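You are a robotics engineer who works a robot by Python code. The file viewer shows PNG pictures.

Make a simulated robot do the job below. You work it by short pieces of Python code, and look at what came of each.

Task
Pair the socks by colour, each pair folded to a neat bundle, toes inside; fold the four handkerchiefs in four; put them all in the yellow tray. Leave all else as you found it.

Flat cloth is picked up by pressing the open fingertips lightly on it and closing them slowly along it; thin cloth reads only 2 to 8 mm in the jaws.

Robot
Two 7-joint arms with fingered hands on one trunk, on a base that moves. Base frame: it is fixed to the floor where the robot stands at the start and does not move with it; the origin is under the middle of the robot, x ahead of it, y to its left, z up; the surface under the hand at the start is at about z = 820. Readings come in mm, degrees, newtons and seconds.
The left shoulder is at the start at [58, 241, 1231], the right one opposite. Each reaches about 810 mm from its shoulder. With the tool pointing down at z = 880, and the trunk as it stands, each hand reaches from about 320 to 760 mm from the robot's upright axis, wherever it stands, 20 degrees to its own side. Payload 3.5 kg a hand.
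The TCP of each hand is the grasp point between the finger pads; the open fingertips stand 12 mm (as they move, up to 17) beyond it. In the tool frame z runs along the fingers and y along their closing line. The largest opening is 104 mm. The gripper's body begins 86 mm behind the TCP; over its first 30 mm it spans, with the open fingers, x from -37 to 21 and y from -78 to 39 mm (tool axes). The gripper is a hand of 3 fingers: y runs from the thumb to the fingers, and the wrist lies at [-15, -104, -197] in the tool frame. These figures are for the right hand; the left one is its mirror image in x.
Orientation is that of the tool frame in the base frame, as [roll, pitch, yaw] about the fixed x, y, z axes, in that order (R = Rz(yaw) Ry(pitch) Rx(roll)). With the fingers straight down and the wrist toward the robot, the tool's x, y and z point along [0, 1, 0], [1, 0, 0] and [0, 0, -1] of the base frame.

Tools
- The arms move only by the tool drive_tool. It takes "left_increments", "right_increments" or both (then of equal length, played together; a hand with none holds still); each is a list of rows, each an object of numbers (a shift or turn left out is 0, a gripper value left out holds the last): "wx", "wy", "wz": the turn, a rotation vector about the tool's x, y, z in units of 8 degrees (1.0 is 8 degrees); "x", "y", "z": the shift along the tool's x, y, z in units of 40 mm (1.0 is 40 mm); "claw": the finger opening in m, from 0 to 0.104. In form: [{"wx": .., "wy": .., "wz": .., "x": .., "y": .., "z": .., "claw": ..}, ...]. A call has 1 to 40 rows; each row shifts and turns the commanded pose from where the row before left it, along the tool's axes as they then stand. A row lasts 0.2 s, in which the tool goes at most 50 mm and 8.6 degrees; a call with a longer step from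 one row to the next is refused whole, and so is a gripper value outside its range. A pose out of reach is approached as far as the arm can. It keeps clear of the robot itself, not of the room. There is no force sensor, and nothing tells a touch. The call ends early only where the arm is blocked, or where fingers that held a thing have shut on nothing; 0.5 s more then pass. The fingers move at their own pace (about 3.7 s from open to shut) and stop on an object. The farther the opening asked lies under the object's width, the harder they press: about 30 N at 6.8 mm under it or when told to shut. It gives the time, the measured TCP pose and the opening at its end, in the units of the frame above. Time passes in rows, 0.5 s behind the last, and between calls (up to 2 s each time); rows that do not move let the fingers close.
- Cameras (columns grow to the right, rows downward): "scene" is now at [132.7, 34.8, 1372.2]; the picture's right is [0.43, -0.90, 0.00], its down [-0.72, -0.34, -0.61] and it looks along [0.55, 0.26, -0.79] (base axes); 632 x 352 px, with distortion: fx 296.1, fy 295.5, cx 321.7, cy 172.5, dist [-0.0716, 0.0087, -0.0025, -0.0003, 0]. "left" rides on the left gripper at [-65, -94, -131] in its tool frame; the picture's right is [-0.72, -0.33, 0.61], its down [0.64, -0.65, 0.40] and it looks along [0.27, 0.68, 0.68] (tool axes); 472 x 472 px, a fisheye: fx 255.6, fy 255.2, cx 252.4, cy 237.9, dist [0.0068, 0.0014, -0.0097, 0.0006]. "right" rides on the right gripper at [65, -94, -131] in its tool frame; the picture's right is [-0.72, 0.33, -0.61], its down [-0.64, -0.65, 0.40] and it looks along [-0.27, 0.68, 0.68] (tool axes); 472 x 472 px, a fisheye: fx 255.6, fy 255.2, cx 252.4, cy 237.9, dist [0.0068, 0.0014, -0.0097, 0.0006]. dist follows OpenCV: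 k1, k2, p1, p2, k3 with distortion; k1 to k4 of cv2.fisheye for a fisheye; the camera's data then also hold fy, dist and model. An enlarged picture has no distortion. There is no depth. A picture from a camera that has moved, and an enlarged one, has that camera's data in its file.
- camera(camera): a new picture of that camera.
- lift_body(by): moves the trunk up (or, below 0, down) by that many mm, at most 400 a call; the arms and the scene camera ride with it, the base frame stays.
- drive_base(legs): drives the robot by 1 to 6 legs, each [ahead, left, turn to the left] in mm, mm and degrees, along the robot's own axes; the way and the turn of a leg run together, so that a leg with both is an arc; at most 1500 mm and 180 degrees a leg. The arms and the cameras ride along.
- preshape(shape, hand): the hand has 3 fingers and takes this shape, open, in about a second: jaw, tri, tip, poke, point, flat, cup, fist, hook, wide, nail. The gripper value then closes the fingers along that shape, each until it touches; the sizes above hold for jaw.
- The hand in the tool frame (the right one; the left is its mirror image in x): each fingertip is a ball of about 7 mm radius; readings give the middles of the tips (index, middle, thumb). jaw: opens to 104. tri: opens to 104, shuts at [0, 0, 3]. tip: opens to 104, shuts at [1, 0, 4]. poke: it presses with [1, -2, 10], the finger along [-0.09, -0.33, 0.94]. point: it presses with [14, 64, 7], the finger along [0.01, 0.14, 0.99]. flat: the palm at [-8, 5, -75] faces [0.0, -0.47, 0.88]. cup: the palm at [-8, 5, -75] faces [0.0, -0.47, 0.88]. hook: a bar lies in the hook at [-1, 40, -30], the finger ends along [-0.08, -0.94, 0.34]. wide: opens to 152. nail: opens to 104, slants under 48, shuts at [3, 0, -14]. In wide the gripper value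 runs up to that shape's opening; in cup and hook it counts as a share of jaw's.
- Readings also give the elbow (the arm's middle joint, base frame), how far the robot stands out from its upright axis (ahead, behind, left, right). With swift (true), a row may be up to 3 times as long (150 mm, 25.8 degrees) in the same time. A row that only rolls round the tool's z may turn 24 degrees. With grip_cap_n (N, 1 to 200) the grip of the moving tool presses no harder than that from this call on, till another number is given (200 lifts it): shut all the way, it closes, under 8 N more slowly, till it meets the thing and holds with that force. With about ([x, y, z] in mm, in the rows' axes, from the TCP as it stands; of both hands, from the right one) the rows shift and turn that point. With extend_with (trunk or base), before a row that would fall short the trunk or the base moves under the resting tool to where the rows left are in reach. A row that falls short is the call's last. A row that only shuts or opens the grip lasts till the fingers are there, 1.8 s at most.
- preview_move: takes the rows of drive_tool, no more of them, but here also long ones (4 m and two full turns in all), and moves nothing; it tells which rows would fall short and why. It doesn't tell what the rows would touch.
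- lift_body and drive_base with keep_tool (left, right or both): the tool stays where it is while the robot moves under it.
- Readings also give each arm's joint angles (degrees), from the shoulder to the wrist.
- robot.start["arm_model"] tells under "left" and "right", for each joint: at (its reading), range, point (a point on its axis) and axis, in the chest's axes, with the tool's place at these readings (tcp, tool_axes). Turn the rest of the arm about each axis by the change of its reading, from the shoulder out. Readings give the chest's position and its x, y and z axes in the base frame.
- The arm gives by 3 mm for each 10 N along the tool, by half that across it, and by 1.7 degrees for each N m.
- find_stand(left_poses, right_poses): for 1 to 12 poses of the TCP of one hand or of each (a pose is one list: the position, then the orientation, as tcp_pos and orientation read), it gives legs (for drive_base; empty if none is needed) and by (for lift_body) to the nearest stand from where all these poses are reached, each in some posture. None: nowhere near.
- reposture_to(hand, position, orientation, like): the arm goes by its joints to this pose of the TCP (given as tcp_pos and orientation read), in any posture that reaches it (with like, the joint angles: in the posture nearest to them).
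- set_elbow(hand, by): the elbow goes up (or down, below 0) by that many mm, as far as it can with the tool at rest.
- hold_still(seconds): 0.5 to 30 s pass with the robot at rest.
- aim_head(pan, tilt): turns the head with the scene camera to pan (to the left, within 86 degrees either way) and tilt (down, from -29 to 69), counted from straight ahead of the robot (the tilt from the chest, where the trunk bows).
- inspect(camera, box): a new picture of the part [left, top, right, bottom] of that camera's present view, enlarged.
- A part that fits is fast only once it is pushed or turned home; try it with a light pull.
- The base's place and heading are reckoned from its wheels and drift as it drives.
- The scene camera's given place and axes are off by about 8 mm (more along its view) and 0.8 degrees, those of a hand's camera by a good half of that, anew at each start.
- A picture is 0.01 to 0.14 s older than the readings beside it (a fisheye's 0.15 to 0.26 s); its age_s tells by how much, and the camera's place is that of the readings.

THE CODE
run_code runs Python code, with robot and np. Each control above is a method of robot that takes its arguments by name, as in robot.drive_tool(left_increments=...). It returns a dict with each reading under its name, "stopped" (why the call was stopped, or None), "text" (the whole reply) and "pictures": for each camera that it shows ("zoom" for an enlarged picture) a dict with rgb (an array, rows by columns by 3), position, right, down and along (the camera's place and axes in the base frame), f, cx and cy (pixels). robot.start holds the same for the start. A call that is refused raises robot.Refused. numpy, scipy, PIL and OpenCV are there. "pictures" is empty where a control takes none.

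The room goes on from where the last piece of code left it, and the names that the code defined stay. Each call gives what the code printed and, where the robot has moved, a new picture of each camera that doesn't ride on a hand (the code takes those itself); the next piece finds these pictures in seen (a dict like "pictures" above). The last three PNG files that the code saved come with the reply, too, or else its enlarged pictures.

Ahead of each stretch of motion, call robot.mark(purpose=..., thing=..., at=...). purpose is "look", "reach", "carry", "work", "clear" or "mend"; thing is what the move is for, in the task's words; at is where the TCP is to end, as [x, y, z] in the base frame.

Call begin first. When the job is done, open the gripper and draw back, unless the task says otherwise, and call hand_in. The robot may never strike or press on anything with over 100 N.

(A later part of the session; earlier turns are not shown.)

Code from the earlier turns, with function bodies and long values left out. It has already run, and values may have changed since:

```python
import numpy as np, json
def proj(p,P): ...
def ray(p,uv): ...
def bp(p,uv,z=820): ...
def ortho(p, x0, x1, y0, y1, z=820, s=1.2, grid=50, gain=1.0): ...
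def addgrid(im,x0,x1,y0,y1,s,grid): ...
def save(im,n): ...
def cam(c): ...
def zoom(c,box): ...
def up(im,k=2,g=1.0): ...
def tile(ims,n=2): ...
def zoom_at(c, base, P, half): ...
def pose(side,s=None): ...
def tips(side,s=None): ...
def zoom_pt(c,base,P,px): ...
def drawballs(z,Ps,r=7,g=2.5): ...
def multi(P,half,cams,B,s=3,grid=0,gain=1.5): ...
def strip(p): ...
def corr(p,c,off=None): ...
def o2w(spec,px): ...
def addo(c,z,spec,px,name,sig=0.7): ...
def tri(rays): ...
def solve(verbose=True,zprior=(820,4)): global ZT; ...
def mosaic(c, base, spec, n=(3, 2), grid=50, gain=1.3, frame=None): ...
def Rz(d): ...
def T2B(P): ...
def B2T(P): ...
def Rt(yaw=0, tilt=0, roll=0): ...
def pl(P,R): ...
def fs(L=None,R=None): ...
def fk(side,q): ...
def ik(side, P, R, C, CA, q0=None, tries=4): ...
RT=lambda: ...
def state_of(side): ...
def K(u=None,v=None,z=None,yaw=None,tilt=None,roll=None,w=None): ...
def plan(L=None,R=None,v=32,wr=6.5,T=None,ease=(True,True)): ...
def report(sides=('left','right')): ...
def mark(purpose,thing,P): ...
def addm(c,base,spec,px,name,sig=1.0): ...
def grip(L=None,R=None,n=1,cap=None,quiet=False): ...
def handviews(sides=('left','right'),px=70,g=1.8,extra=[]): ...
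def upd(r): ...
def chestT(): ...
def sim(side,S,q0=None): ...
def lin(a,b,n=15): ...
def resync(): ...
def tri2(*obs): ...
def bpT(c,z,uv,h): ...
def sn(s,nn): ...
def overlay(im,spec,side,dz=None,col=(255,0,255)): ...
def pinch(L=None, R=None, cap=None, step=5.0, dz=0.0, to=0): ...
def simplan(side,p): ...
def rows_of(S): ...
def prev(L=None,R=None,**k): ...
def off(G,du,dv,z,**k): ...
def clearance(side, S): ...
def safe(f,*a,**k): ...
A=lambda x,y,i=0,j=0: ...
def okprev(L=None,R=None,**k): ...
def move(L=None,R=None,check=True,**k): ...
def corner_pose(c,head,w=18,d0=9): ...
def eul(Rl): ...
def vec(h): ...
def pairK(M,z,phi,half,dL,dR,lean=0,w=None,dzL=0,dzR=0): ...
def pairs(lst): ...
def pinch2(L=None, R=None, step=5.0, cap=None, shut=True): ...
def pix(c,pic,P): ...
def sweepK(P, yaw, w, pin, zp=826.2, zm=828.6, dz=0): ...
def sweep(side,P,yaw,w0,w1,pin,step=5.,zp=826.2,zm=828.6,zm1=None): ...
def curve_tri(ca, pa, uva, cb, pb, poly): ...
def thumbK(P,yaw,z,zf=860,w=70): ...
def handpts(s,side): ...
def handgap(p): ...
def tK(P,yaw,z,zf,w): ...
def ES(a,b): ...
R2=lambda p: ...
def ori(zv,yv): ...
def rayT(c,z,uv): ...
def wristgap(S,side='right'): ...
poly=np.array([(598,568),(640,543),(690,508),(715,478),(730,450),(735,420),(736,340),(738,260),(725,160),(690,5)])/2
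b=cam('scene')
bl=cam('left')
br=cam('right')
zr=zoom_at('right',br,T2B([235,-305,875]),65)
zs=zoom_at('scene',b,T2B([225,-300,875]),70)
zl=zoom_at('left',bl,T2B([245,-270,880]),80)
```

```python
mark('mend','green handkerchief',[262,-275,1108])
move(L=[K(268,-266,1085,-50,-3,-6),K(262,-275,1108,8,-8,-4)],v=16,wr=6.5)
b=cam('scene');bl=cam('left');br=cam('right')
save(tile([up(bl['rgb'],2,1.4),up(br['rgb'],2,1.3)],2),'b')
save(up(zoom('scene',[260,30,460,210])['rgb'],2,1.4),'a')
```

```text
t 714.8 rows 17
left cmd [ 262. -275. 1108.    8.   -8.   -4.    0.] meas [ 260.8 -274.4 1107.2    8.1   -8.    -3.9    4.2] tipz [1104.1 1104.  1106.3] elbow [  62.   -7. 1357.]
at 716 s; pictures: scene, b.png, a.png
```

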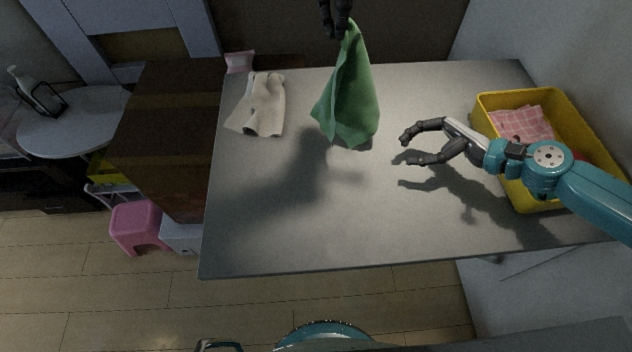

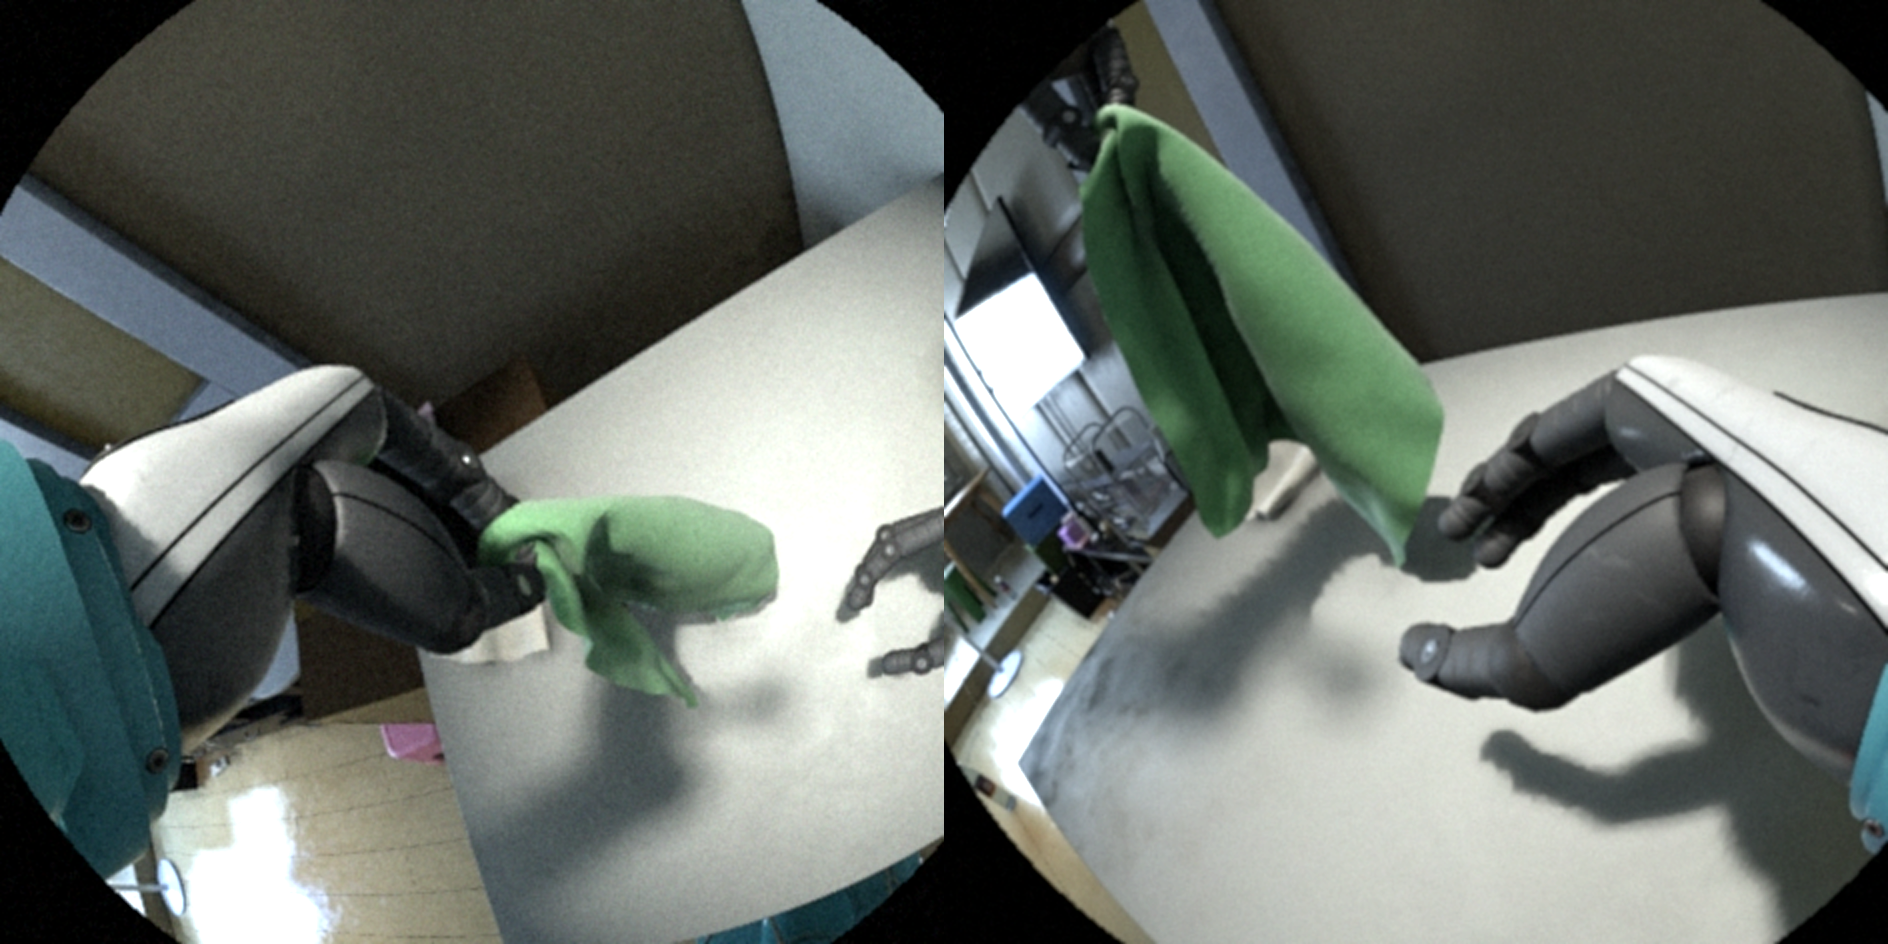

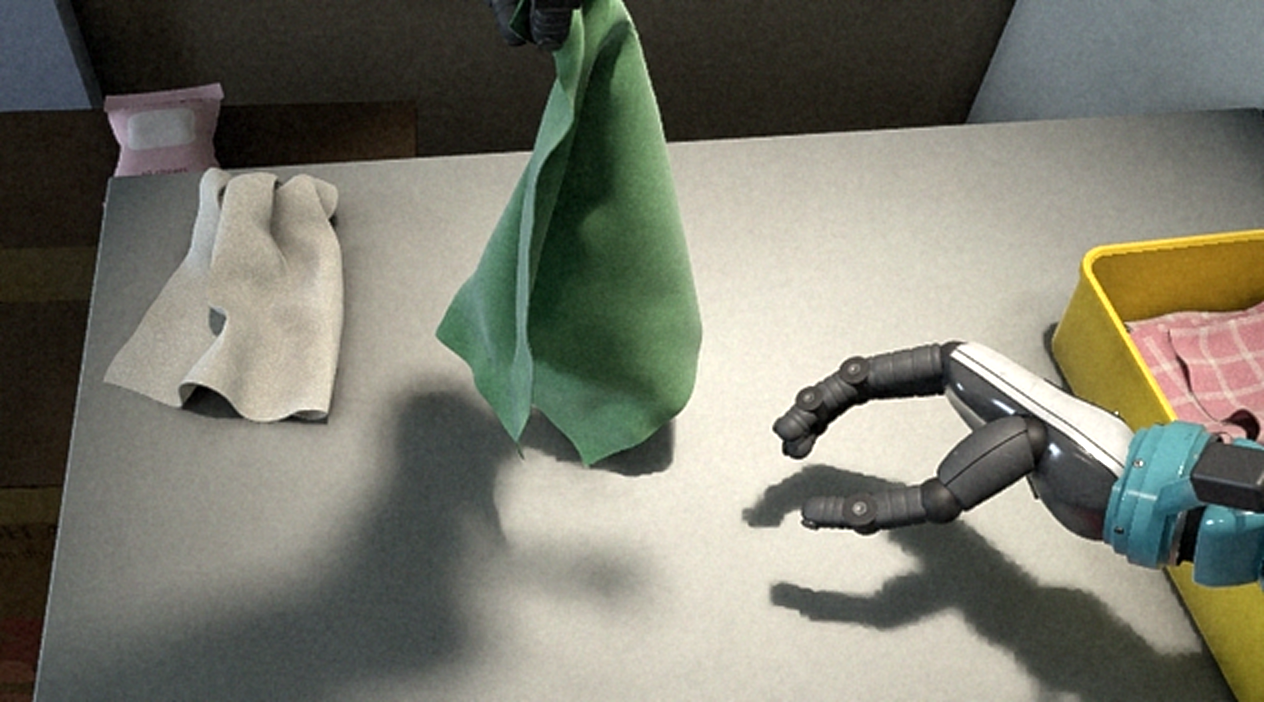

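```python
zr=zoom_at('right',br,T2B([220,-265,925]),55);zs=zoom_at('scene',b,T2B([220,-265,925]),55);zl=zoom_at('left',bl,T2B([220,-265,925]),60)
save(tile([up(zr['rgb'],2,1.7),up(zl['rgb'],2,1.4)],2),'b');save(up(zs['rgb'],2,1.3),'a')
```

```text
at 716 s; pictures: b.png, a.png
```

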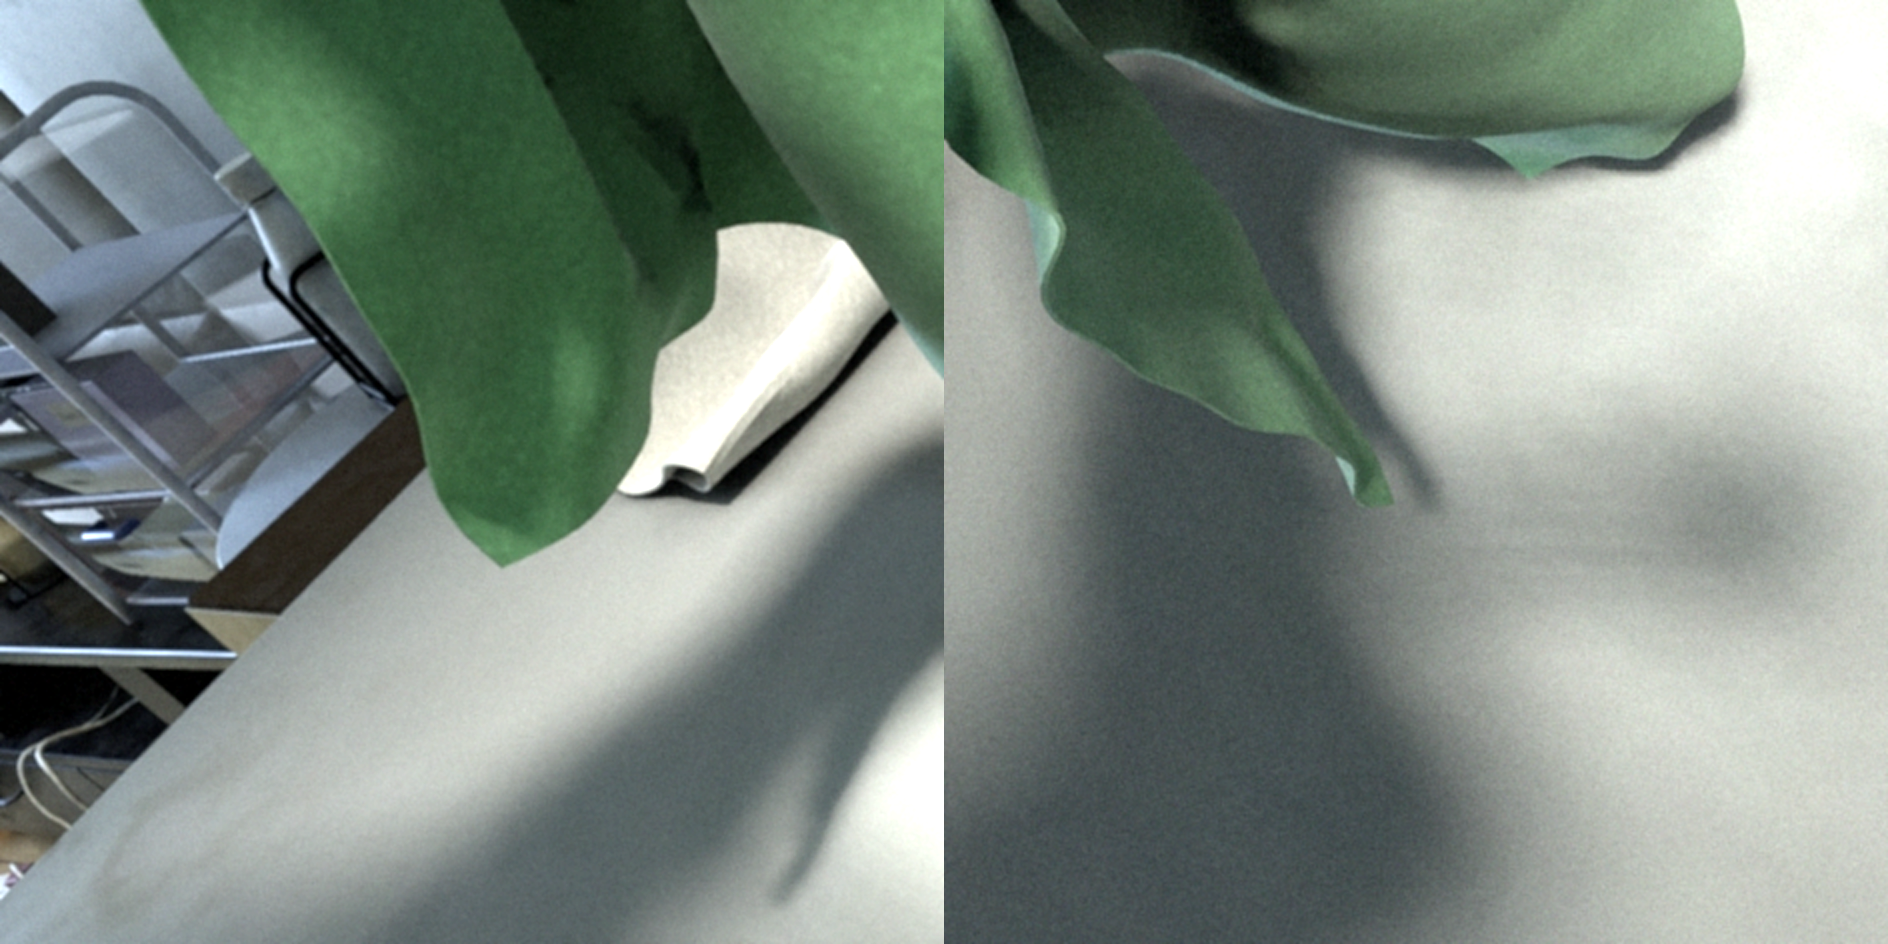

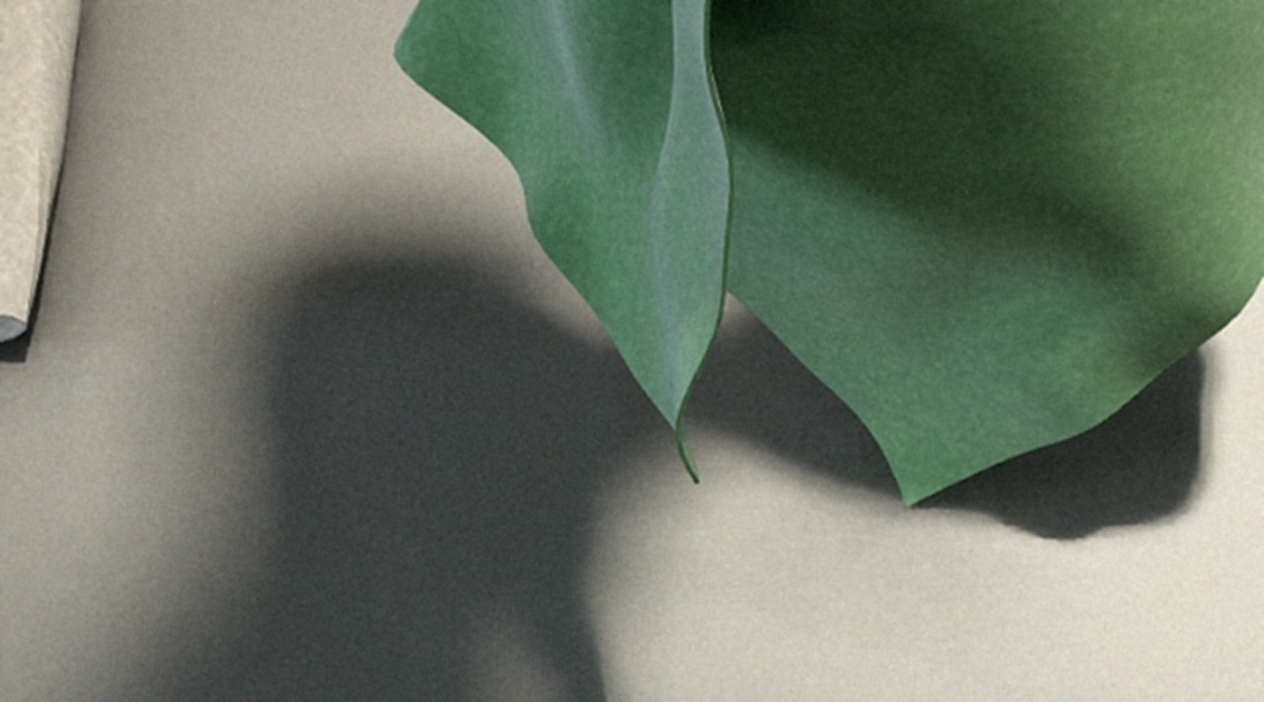

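```python
print('C1',tri2(('right',zr,(503/2,567/2)),('scene',zs,(697/2,483/2)),('left',zl,R2((1393,503)))))
poly=np.array([(697,483),(680,445),(682,405),(705,355),(722,310),(731,220),(727,140),(712,70),(710,0)])/2
for p in[(465,535),(437,495),(420,420),(380,335),(320,245),(230,130)]: print('top edge',curve_tri('right',zr,np.array(p)/2,'scene',zs,poly))
poly=np.array([(697,483),(678,435),(640,380),(590,305),(532,235),(520,170),(395,55)])/2
for p in[(570,533),(620,487),(648,425),(657,355),(712,305)]: print('side edge',curve_tri('right',zr,np.array(p)/2,'scene',zs,poly))
```

```text
C1 (array([ 205.3, -264.1,  905.8]), np.float64(0.3))
top edge (array([ 205.2, -262.4,  912.6]), np.float64(0.0))
top edge (array([ 206.5, -261.8,  919.4]), np.float64(0.0))
top edge (array([ 210.2, -265.7,  930.3]), np.float64(0.0))
top edge (array([ 213. , -268.3,  943.4]), np.float64(0.1))
top edge (array([ 214.8, -268.8,  957.2]), np.float64(0.1))
top edge (array([ 217.1, -267. ,  974.5]), np.float64(0.0))
side edge (array([ 216.6, -263.2,  900.9]), np.float64(0.0))
side edge (array([ 229.9, -259.2,  897.5]), np.float64(0.0))
side edge (array([ 244.4, -253.2,  897.9]), np.float64(0.1))
side edge (array([ 260. , -244.2,  901. ]), np.float64(0.1))
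side edge (array([ 277. , -241.8,  898.5]), np.float64(0.0))
at 716 s; pictures: none, as the robot has not moved
```

```python
kL=[K(262,-272,1110,72,-10,-6)];kR=[K(203,-388,918,-10,0,70)]
print(wristgap(plan(L=kL,R=kR,v=16,wr=6.5)['right'][1]).min())
mark('reach','green handkerchief',[228,-302,918])
move(L=kL,R=kR,v=16,wr=6.5)
b=cam('scene');bl=cam('left');br=cam('right')
zr=zoom_at('right',br,T2B([228,-308,915]),50);zs=zoom_at('scene',b,T2B([228,-308,915]),50)
save(tile([up(zr['rgb'],2,1.5),up(br['rgb'],2,1.3)],2),'b');save(up(zs['rgb'],2,1.4),'a')
```

```text
29.0
t 718.4 rows 12
left cmd [ 262. -272. 1110.   72.  -10.   -6.    0.] meas [ 261.5 -272.4 1109.9   71.8   -9.9   -5.9    4.2] tipz [1106.9 1106.1 1109.1] elbow [  59.  -90. 1302.]
right cmd [ 203. -388.  918.  -10.    0.   70.   34.] meas [ 203.  -388.   917.3  -10.    -0.1   70.1   34.2] tipz [921.6 905.9 915.5] elbow [-161. -695. 1057.]
at 719 s; pictures: scene, b.png, a.png
```

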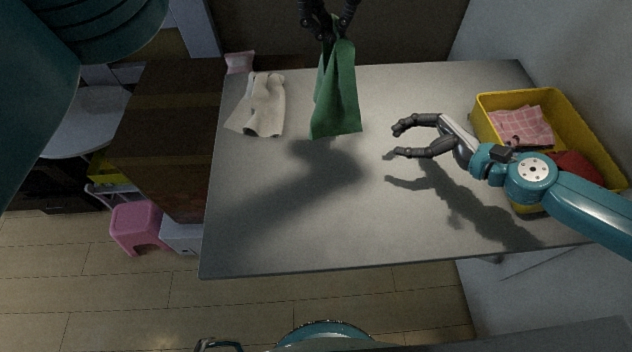

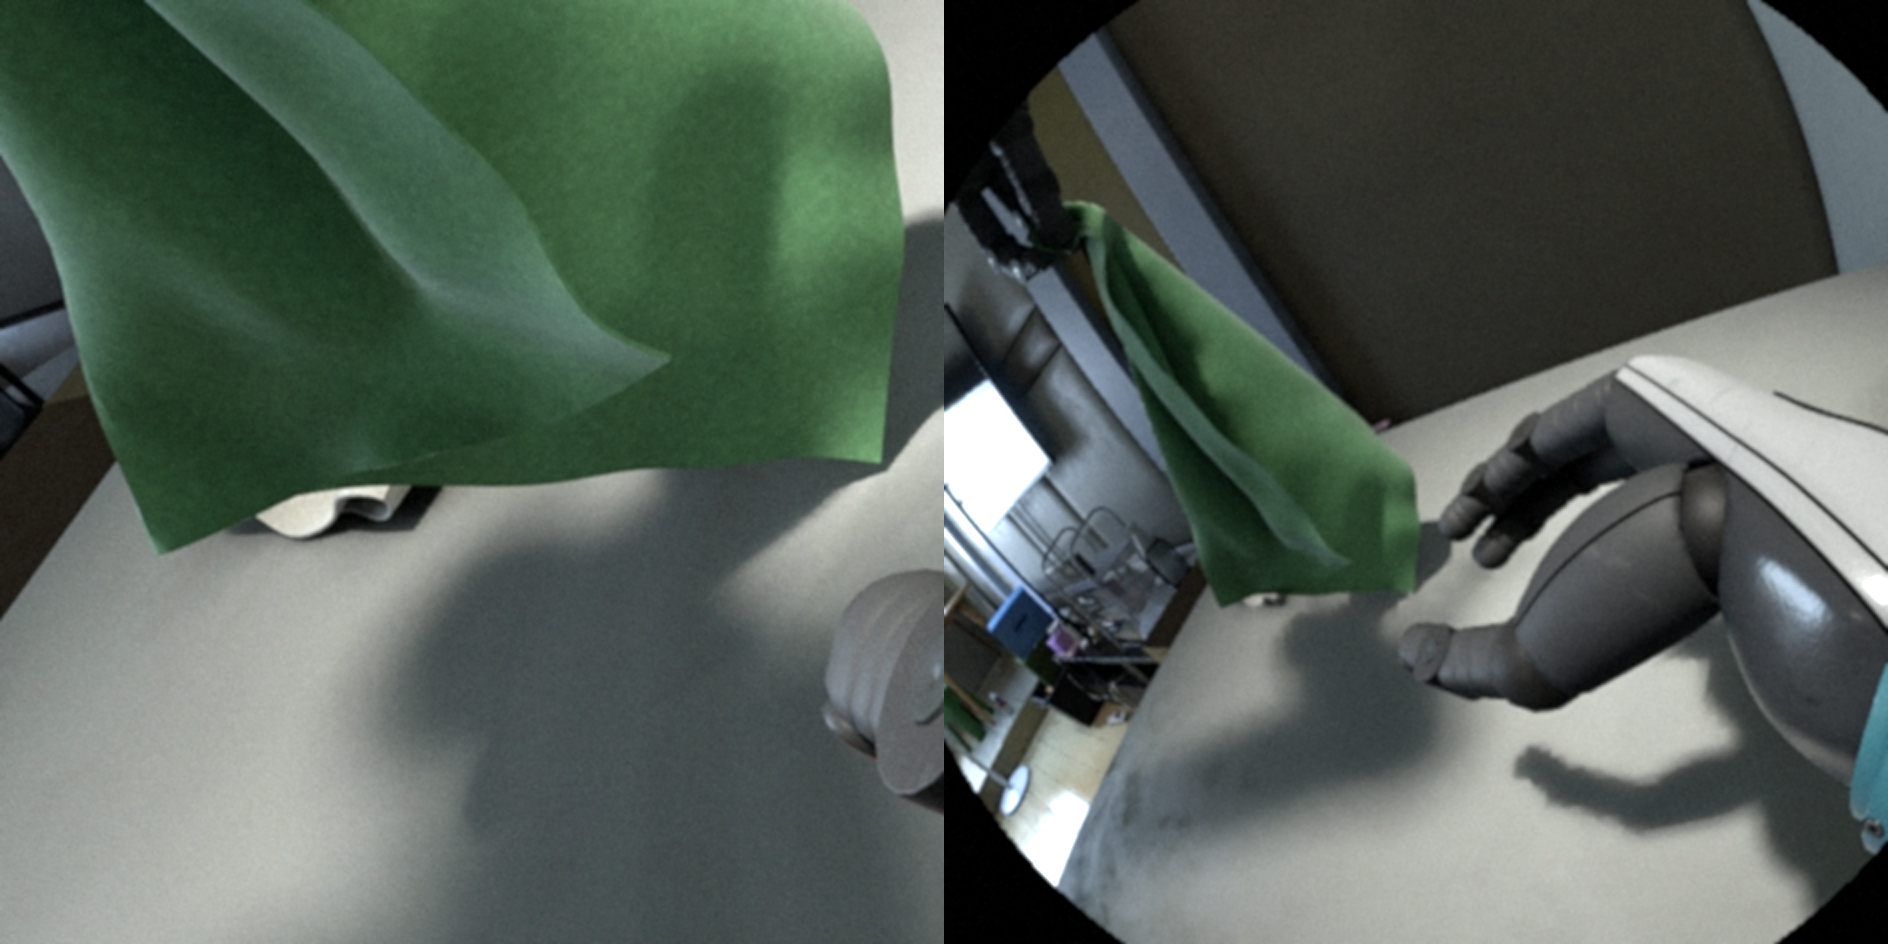

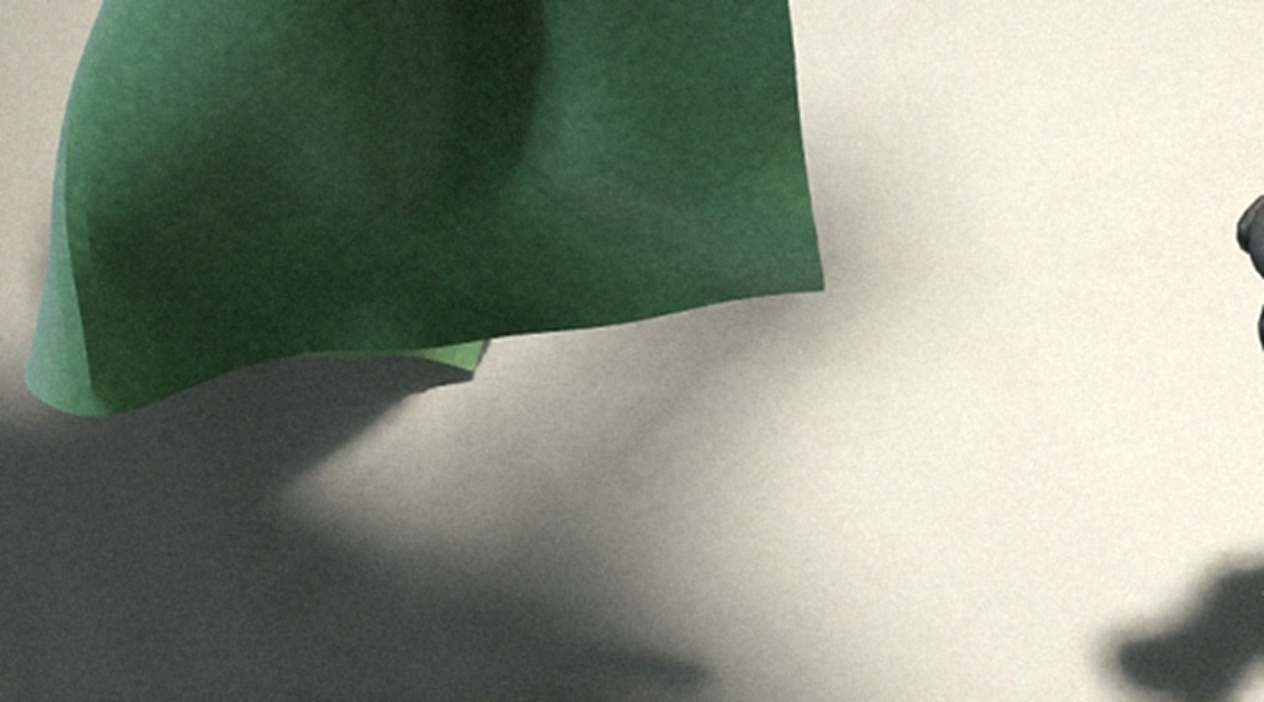

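```python
print('C1',tri2(('right',zr,(670/2,358/2)),('scene',zs,(824/2,290/2))))
poly=np.array([(824,290),(815,230),(803,140),(788,0)])/2
for p in[(625,340),(580,305),(540,240),(490,165)]: print('top edge',curve_tri('right',zr,np.array(p)/2,'scene',zs,poly))
poly=np.array([(824,290),(750,298),(640,320),(500,337),(410,350),(300,355)])/2
for p in[(620,390),(560,420),(460,447),(380,467)]: print('side edge',curve_tri('right',zr,np.array(p)/2,'scene',zs,poly))
```

```text
C1 (array([ 235.1, -326. ,  909.7]), np.float64(0.1))
top edge (array([ 232.6, -324.6,  916.2]), np.float64(0.1))
top edge (array([ 232.4, -323.1,  923.7]), np.float64(0.0))
top edge (array([ 235.9, -321.6,  932.2]), np.float64(0.0))
top edge (array([ 239.3, -320. ,  942.5]), np.float64(0.1))
side edge (array([ 238.9, -311.1,  903.3]), np.float64(0.0))
side edge (array([ 240.2, -296.7,  899.5]), np.float64(0.0))
side edge (array([ 237.8, -280.4,  901.2]), np.float64(0.0))
side edge (array([ 234.8, -268.7,  903.8]), np.float64(0.0))
at 719 s; pictures: none, as the robot has not moved
```

```python
kR=[K(232,-355,924,-2,0,72),K(236.5,-307,922,0,0,73)]
print(wristgap(plan(R=kR,v=16)['right'][1]).min())
move(R=kR,v=[18,14])
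pinch(R=0,cap=14,step=6)
br=cam('right');b=cam('scene')
save(tile([up(zoom_at('right',br,T2B([236,-305,920]),45)['rgb'],2,1.6),up(zoom_at('scene',b,T2B([236,-305,920]),45)['rgb'][:,80:552],2,1.5)],2),'b')
```

```text
40.0
t 721.1 rows 8
right cmd [ 236.5 -307.   922.     0.     0.    73.    34. ] meas [ 236.1 -307.3  921.1   -0.1   -0.1   72.8   34.2] tipz [925.6 909.6 919.4] elbow [ -97. -648. 1029.]
t 725.1
right cmd [ 236.5 -307.   922.     0.     0.    73.     0. ] meas [ 236.3 -307.2  921.2   -0.2   -0.1   72.8    0. ] tipz [924.9 909.4 918.7] elbow [ -97. -648. 1029.]
at 726 s; pictures: scene, b.png
```

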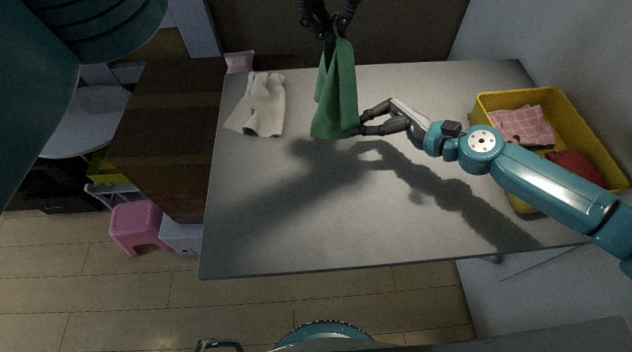

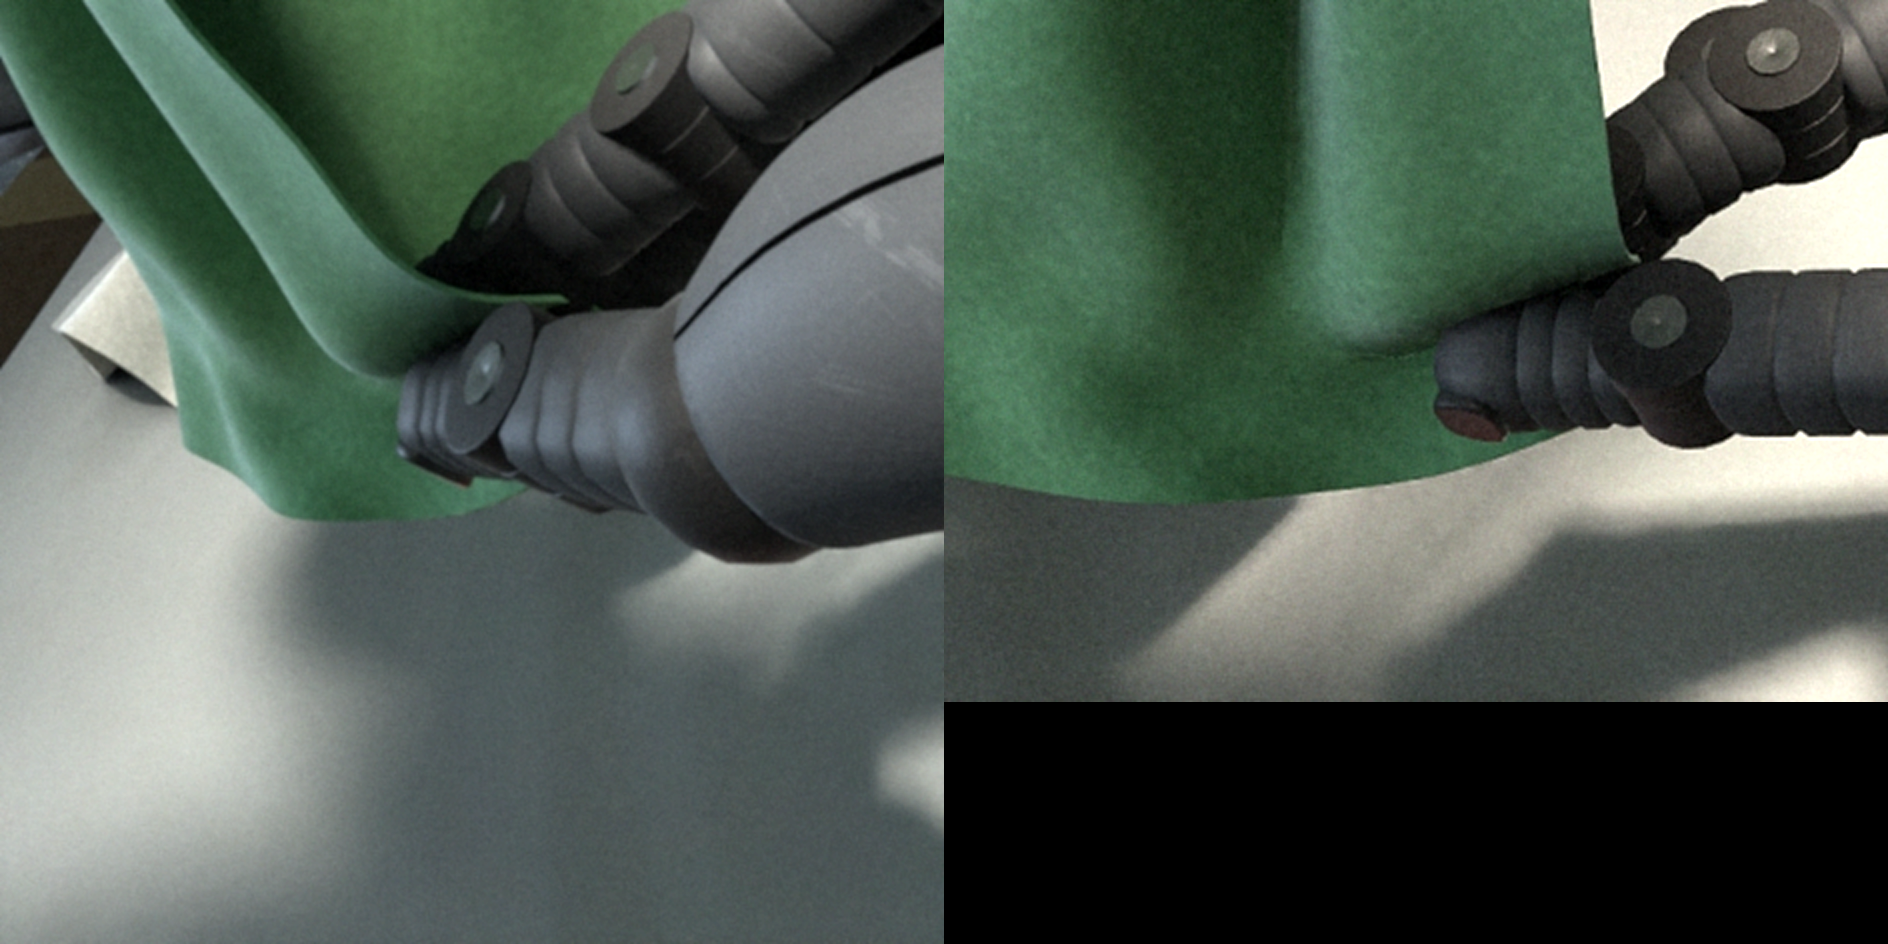

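```python
kR=[K(240,-365,940,0,0,58),K(238,-410,1010,0,-4,32),K(232,-416,1100,0,-10,8)]
kL=[K(258,-258,1100,60,-10,-5),K(250,-238,1085,40,-10,0),K(236,-226,1062,20,-10,0)]
p=plan(L=kL,R=kR,v=20,wr=6);print(wristgap(p['right'][1]).min(),handgap(p))
mark('work','green handkerchief',[234,-320,1080])
move(L=kL,R=kR,v=20,wr=6)
b=cam('scene');bl=cam('left');br=cam('right')
save(tile([up(bl['rgb'],2,1.4),up(br['rgb'],2,1.3)],2),'b')
save(up(zoom('scene',[250,0,480,200])['rgb'],2,1.4),'a')
```

```text
75.0 [155. 156. 160. 162. 163. 159. 152. 127. 104.  81.  59.  41.  31.  29.  30.]
t 730.2 rows 14
left cmd [ 236. -226. 1062.   20.  -10.    0.    0.] meas [ 235.6 -226.9 1062.4   20.2  -10.1    0.3    4.2] tipz [1058.6 1059.9 1061.6] elbow [  85.   30. 1295.]
right cmd [ 232. -416. 1100.    0.  -10.    8.    0.] meas [ 231.2 -416.5 1100.2   -0.2   -9.7    8.2    0. ] tipz [1096.8 1095.3 1098.6] elbow [  -5. -674. 1242.]
at 731 s; pictures: scene, b.png, a.png
```

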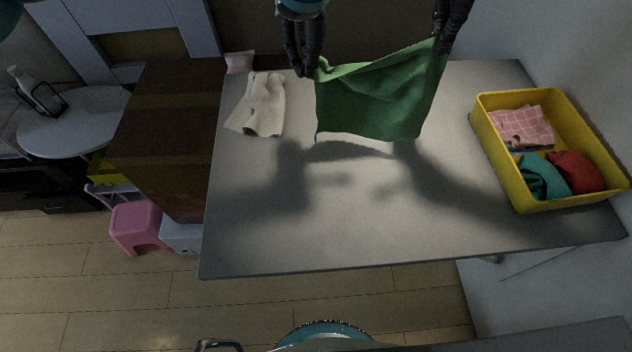

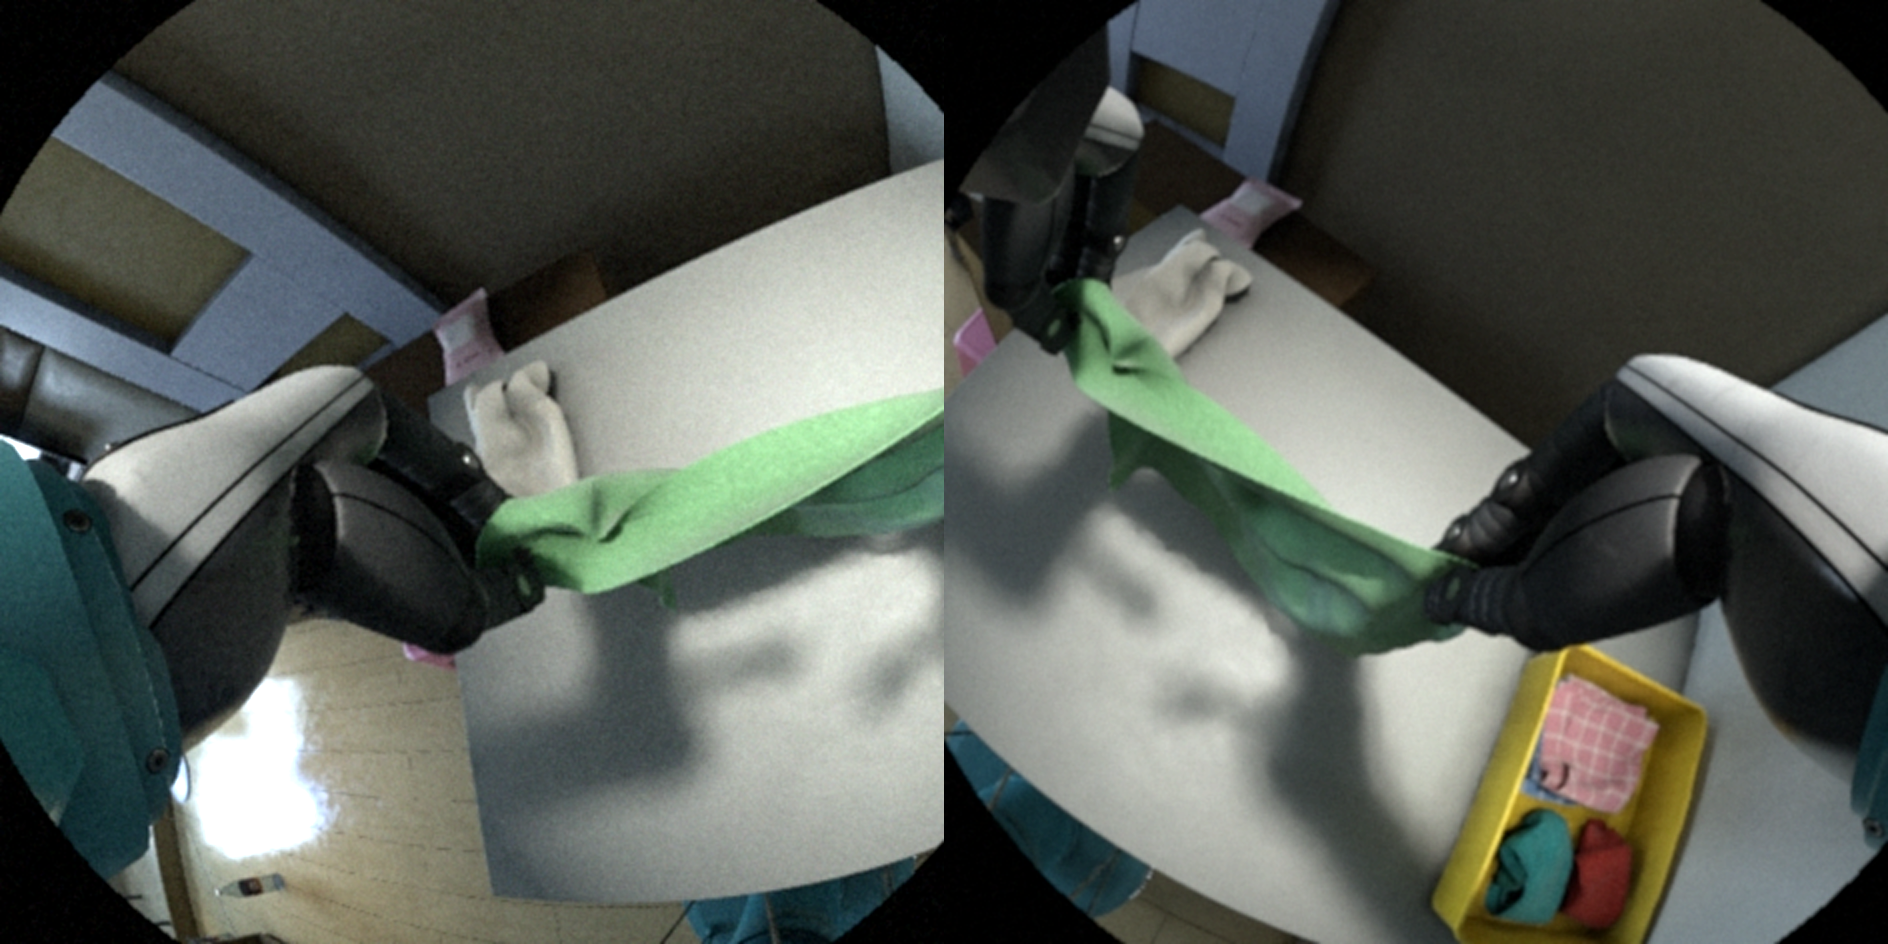

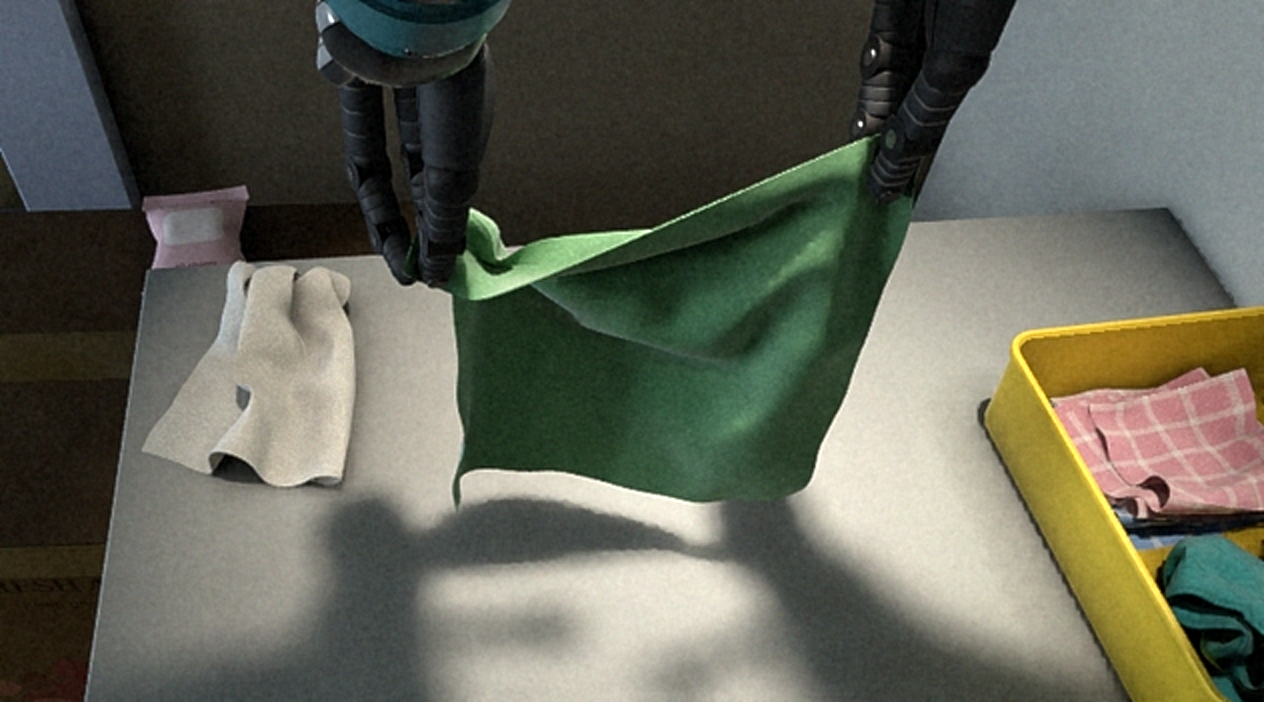

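```python
kL=[K(170,-238,1066,15,-12,0),K(158,-240,1042,15,-12,0),K(205,-233,990,15,-8,0),K(262,-226,936,15,-4,0)]
kR=[K(168,-432,1096,8,-12,10),K(158,-435,1064,8,-12,10),K(208,-429,1002,8,-8,10),K(267,-423,938,8,-4,10)]
p=plan(L=kL,R=kR,v=18,wr=6);print(handgap(p).min())
mark('work','green handkerchief',[264,-324,937])
move(L=kL,R=kR,v=[20,12,17,17],wr=6)
b=cam('scene');bl=cam('left');br=cam('right')
save(tile([up(bl['rgb'],2,1.4),up(br['rgb'],2,1.3)],2),'b')
spec=(60,420,-540,-140,822,2.2)
m=mosaic('scene',b,spec,n=(2,2),frame=T2B)
save(overlay(overlay(m,spec,'left'),spec,'right'),'a')
```

```text
30.0
t 735.5 rows 18
left cmd [ 262. -226.  936.   15.   -4.    0.    0.] meas [ 261.4 -226.4  936.4   15.2   -4.1    0.2    4.2] tipz [933.3 934.4 935.3] elbow [  92.   17. 1232.]
right cmd [ 267. -423.  938.    8.   -4.   10.    0.] meas [ 266.5 -423.6  937.9    8.2   -3.9    9.9    0. ] tipz [934.9 932.8 935.7] elbow [ -17. -677. 1169.]
at 736 s; pictures: scene, b.png, a.png
```

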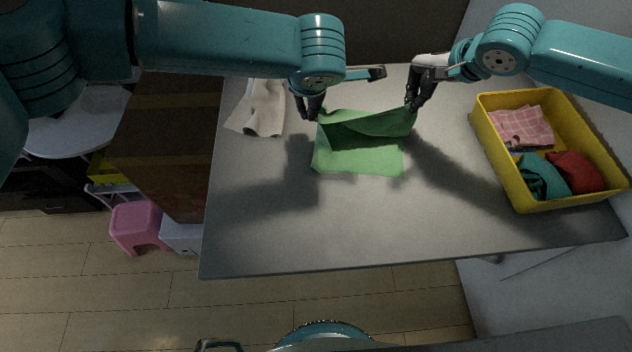

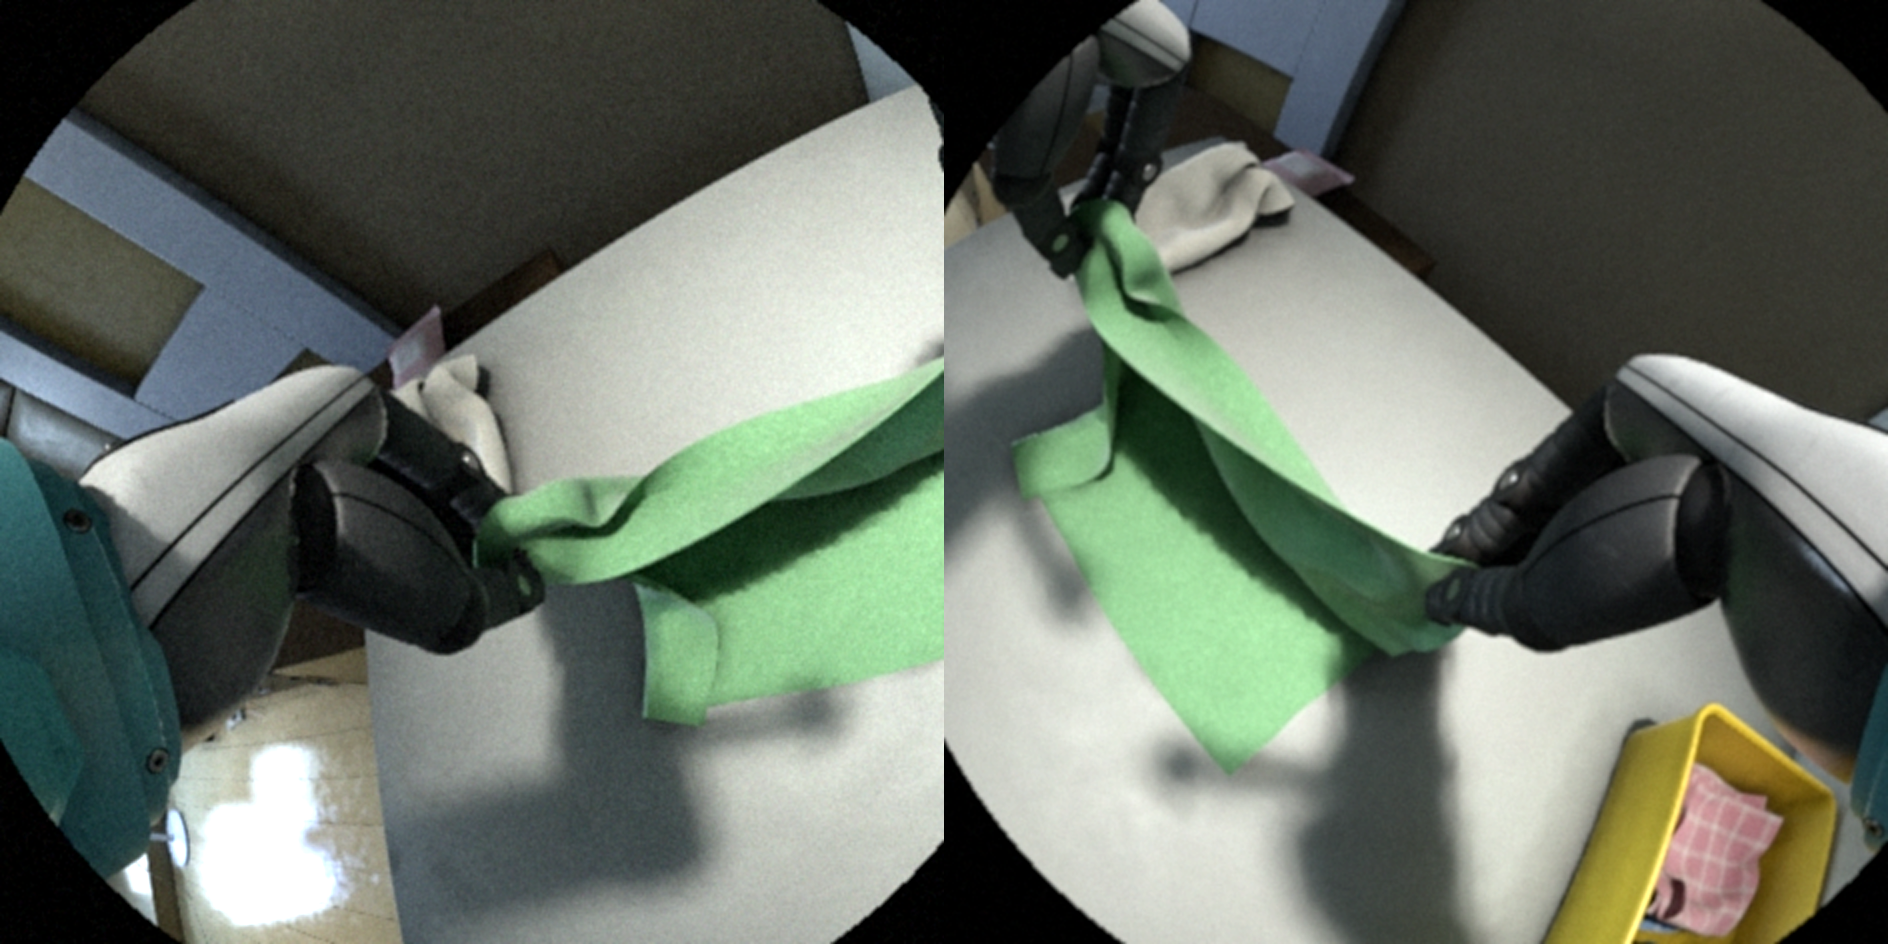

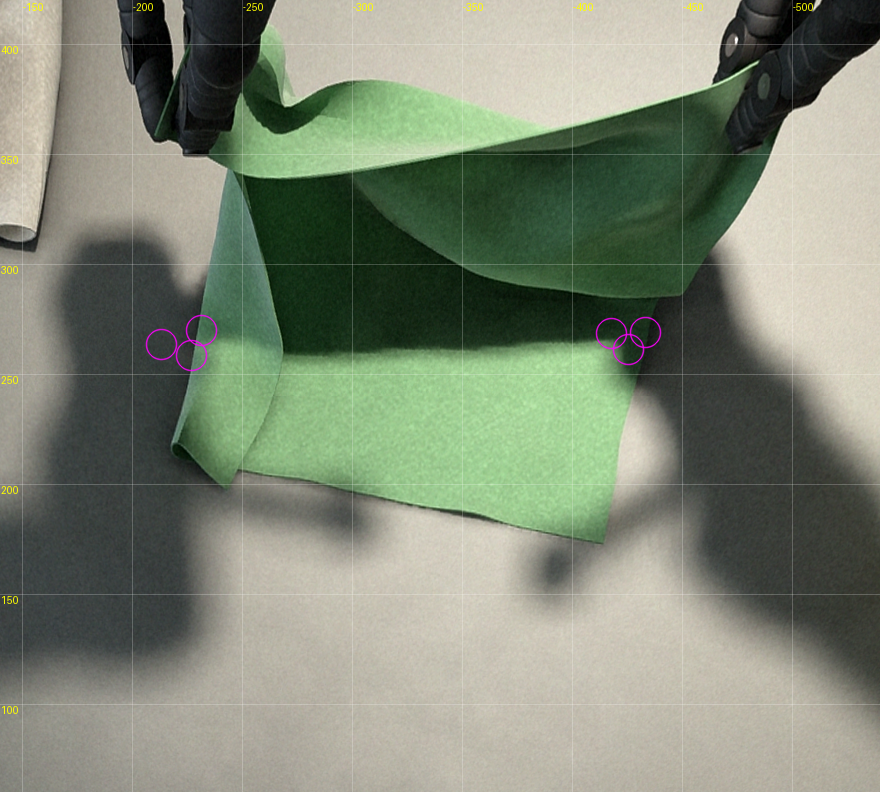

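```python
report()
import inspect as _i
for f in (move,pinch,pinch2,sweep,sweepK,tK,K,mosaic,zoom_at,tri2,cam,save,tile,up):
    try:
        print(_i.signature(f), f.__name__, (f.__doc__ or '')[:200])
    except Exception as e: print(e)
s=cam('scene'); l=cam('left'); r=cam('right')
save(up(s['rgb'],2),'a'); save(up(l['rgb'],2),'b'); save(up(r['rgb'],2),'c')
```

```text
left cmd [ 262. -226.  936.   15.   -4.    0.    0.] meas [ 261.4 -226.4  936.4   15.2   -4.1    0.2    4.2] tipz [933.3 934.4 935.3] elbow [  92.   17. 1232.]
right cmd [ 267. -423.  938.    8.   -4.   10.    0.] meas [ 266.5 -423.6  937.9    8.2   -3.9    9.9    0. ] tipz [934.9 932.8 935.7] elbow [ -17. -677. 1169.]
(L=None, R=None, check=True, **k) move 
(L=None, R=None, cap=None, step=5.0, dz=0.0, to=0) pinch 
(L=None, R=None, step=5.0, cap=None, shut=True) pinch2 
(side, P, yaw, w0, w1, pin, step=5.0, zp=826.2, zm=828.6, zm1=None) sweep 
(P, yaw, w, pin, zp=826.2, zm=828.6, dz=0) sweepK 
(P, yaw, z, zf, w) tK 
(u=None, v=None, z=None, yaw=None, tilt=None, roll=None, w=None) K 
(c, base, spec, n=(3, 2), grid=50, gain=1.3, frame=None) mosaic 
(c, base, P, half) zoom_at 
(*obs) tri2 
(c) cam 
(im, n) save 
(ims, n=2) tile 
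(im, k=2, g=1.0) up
at 736 s; pictures: a.png, b.png, c.png
```

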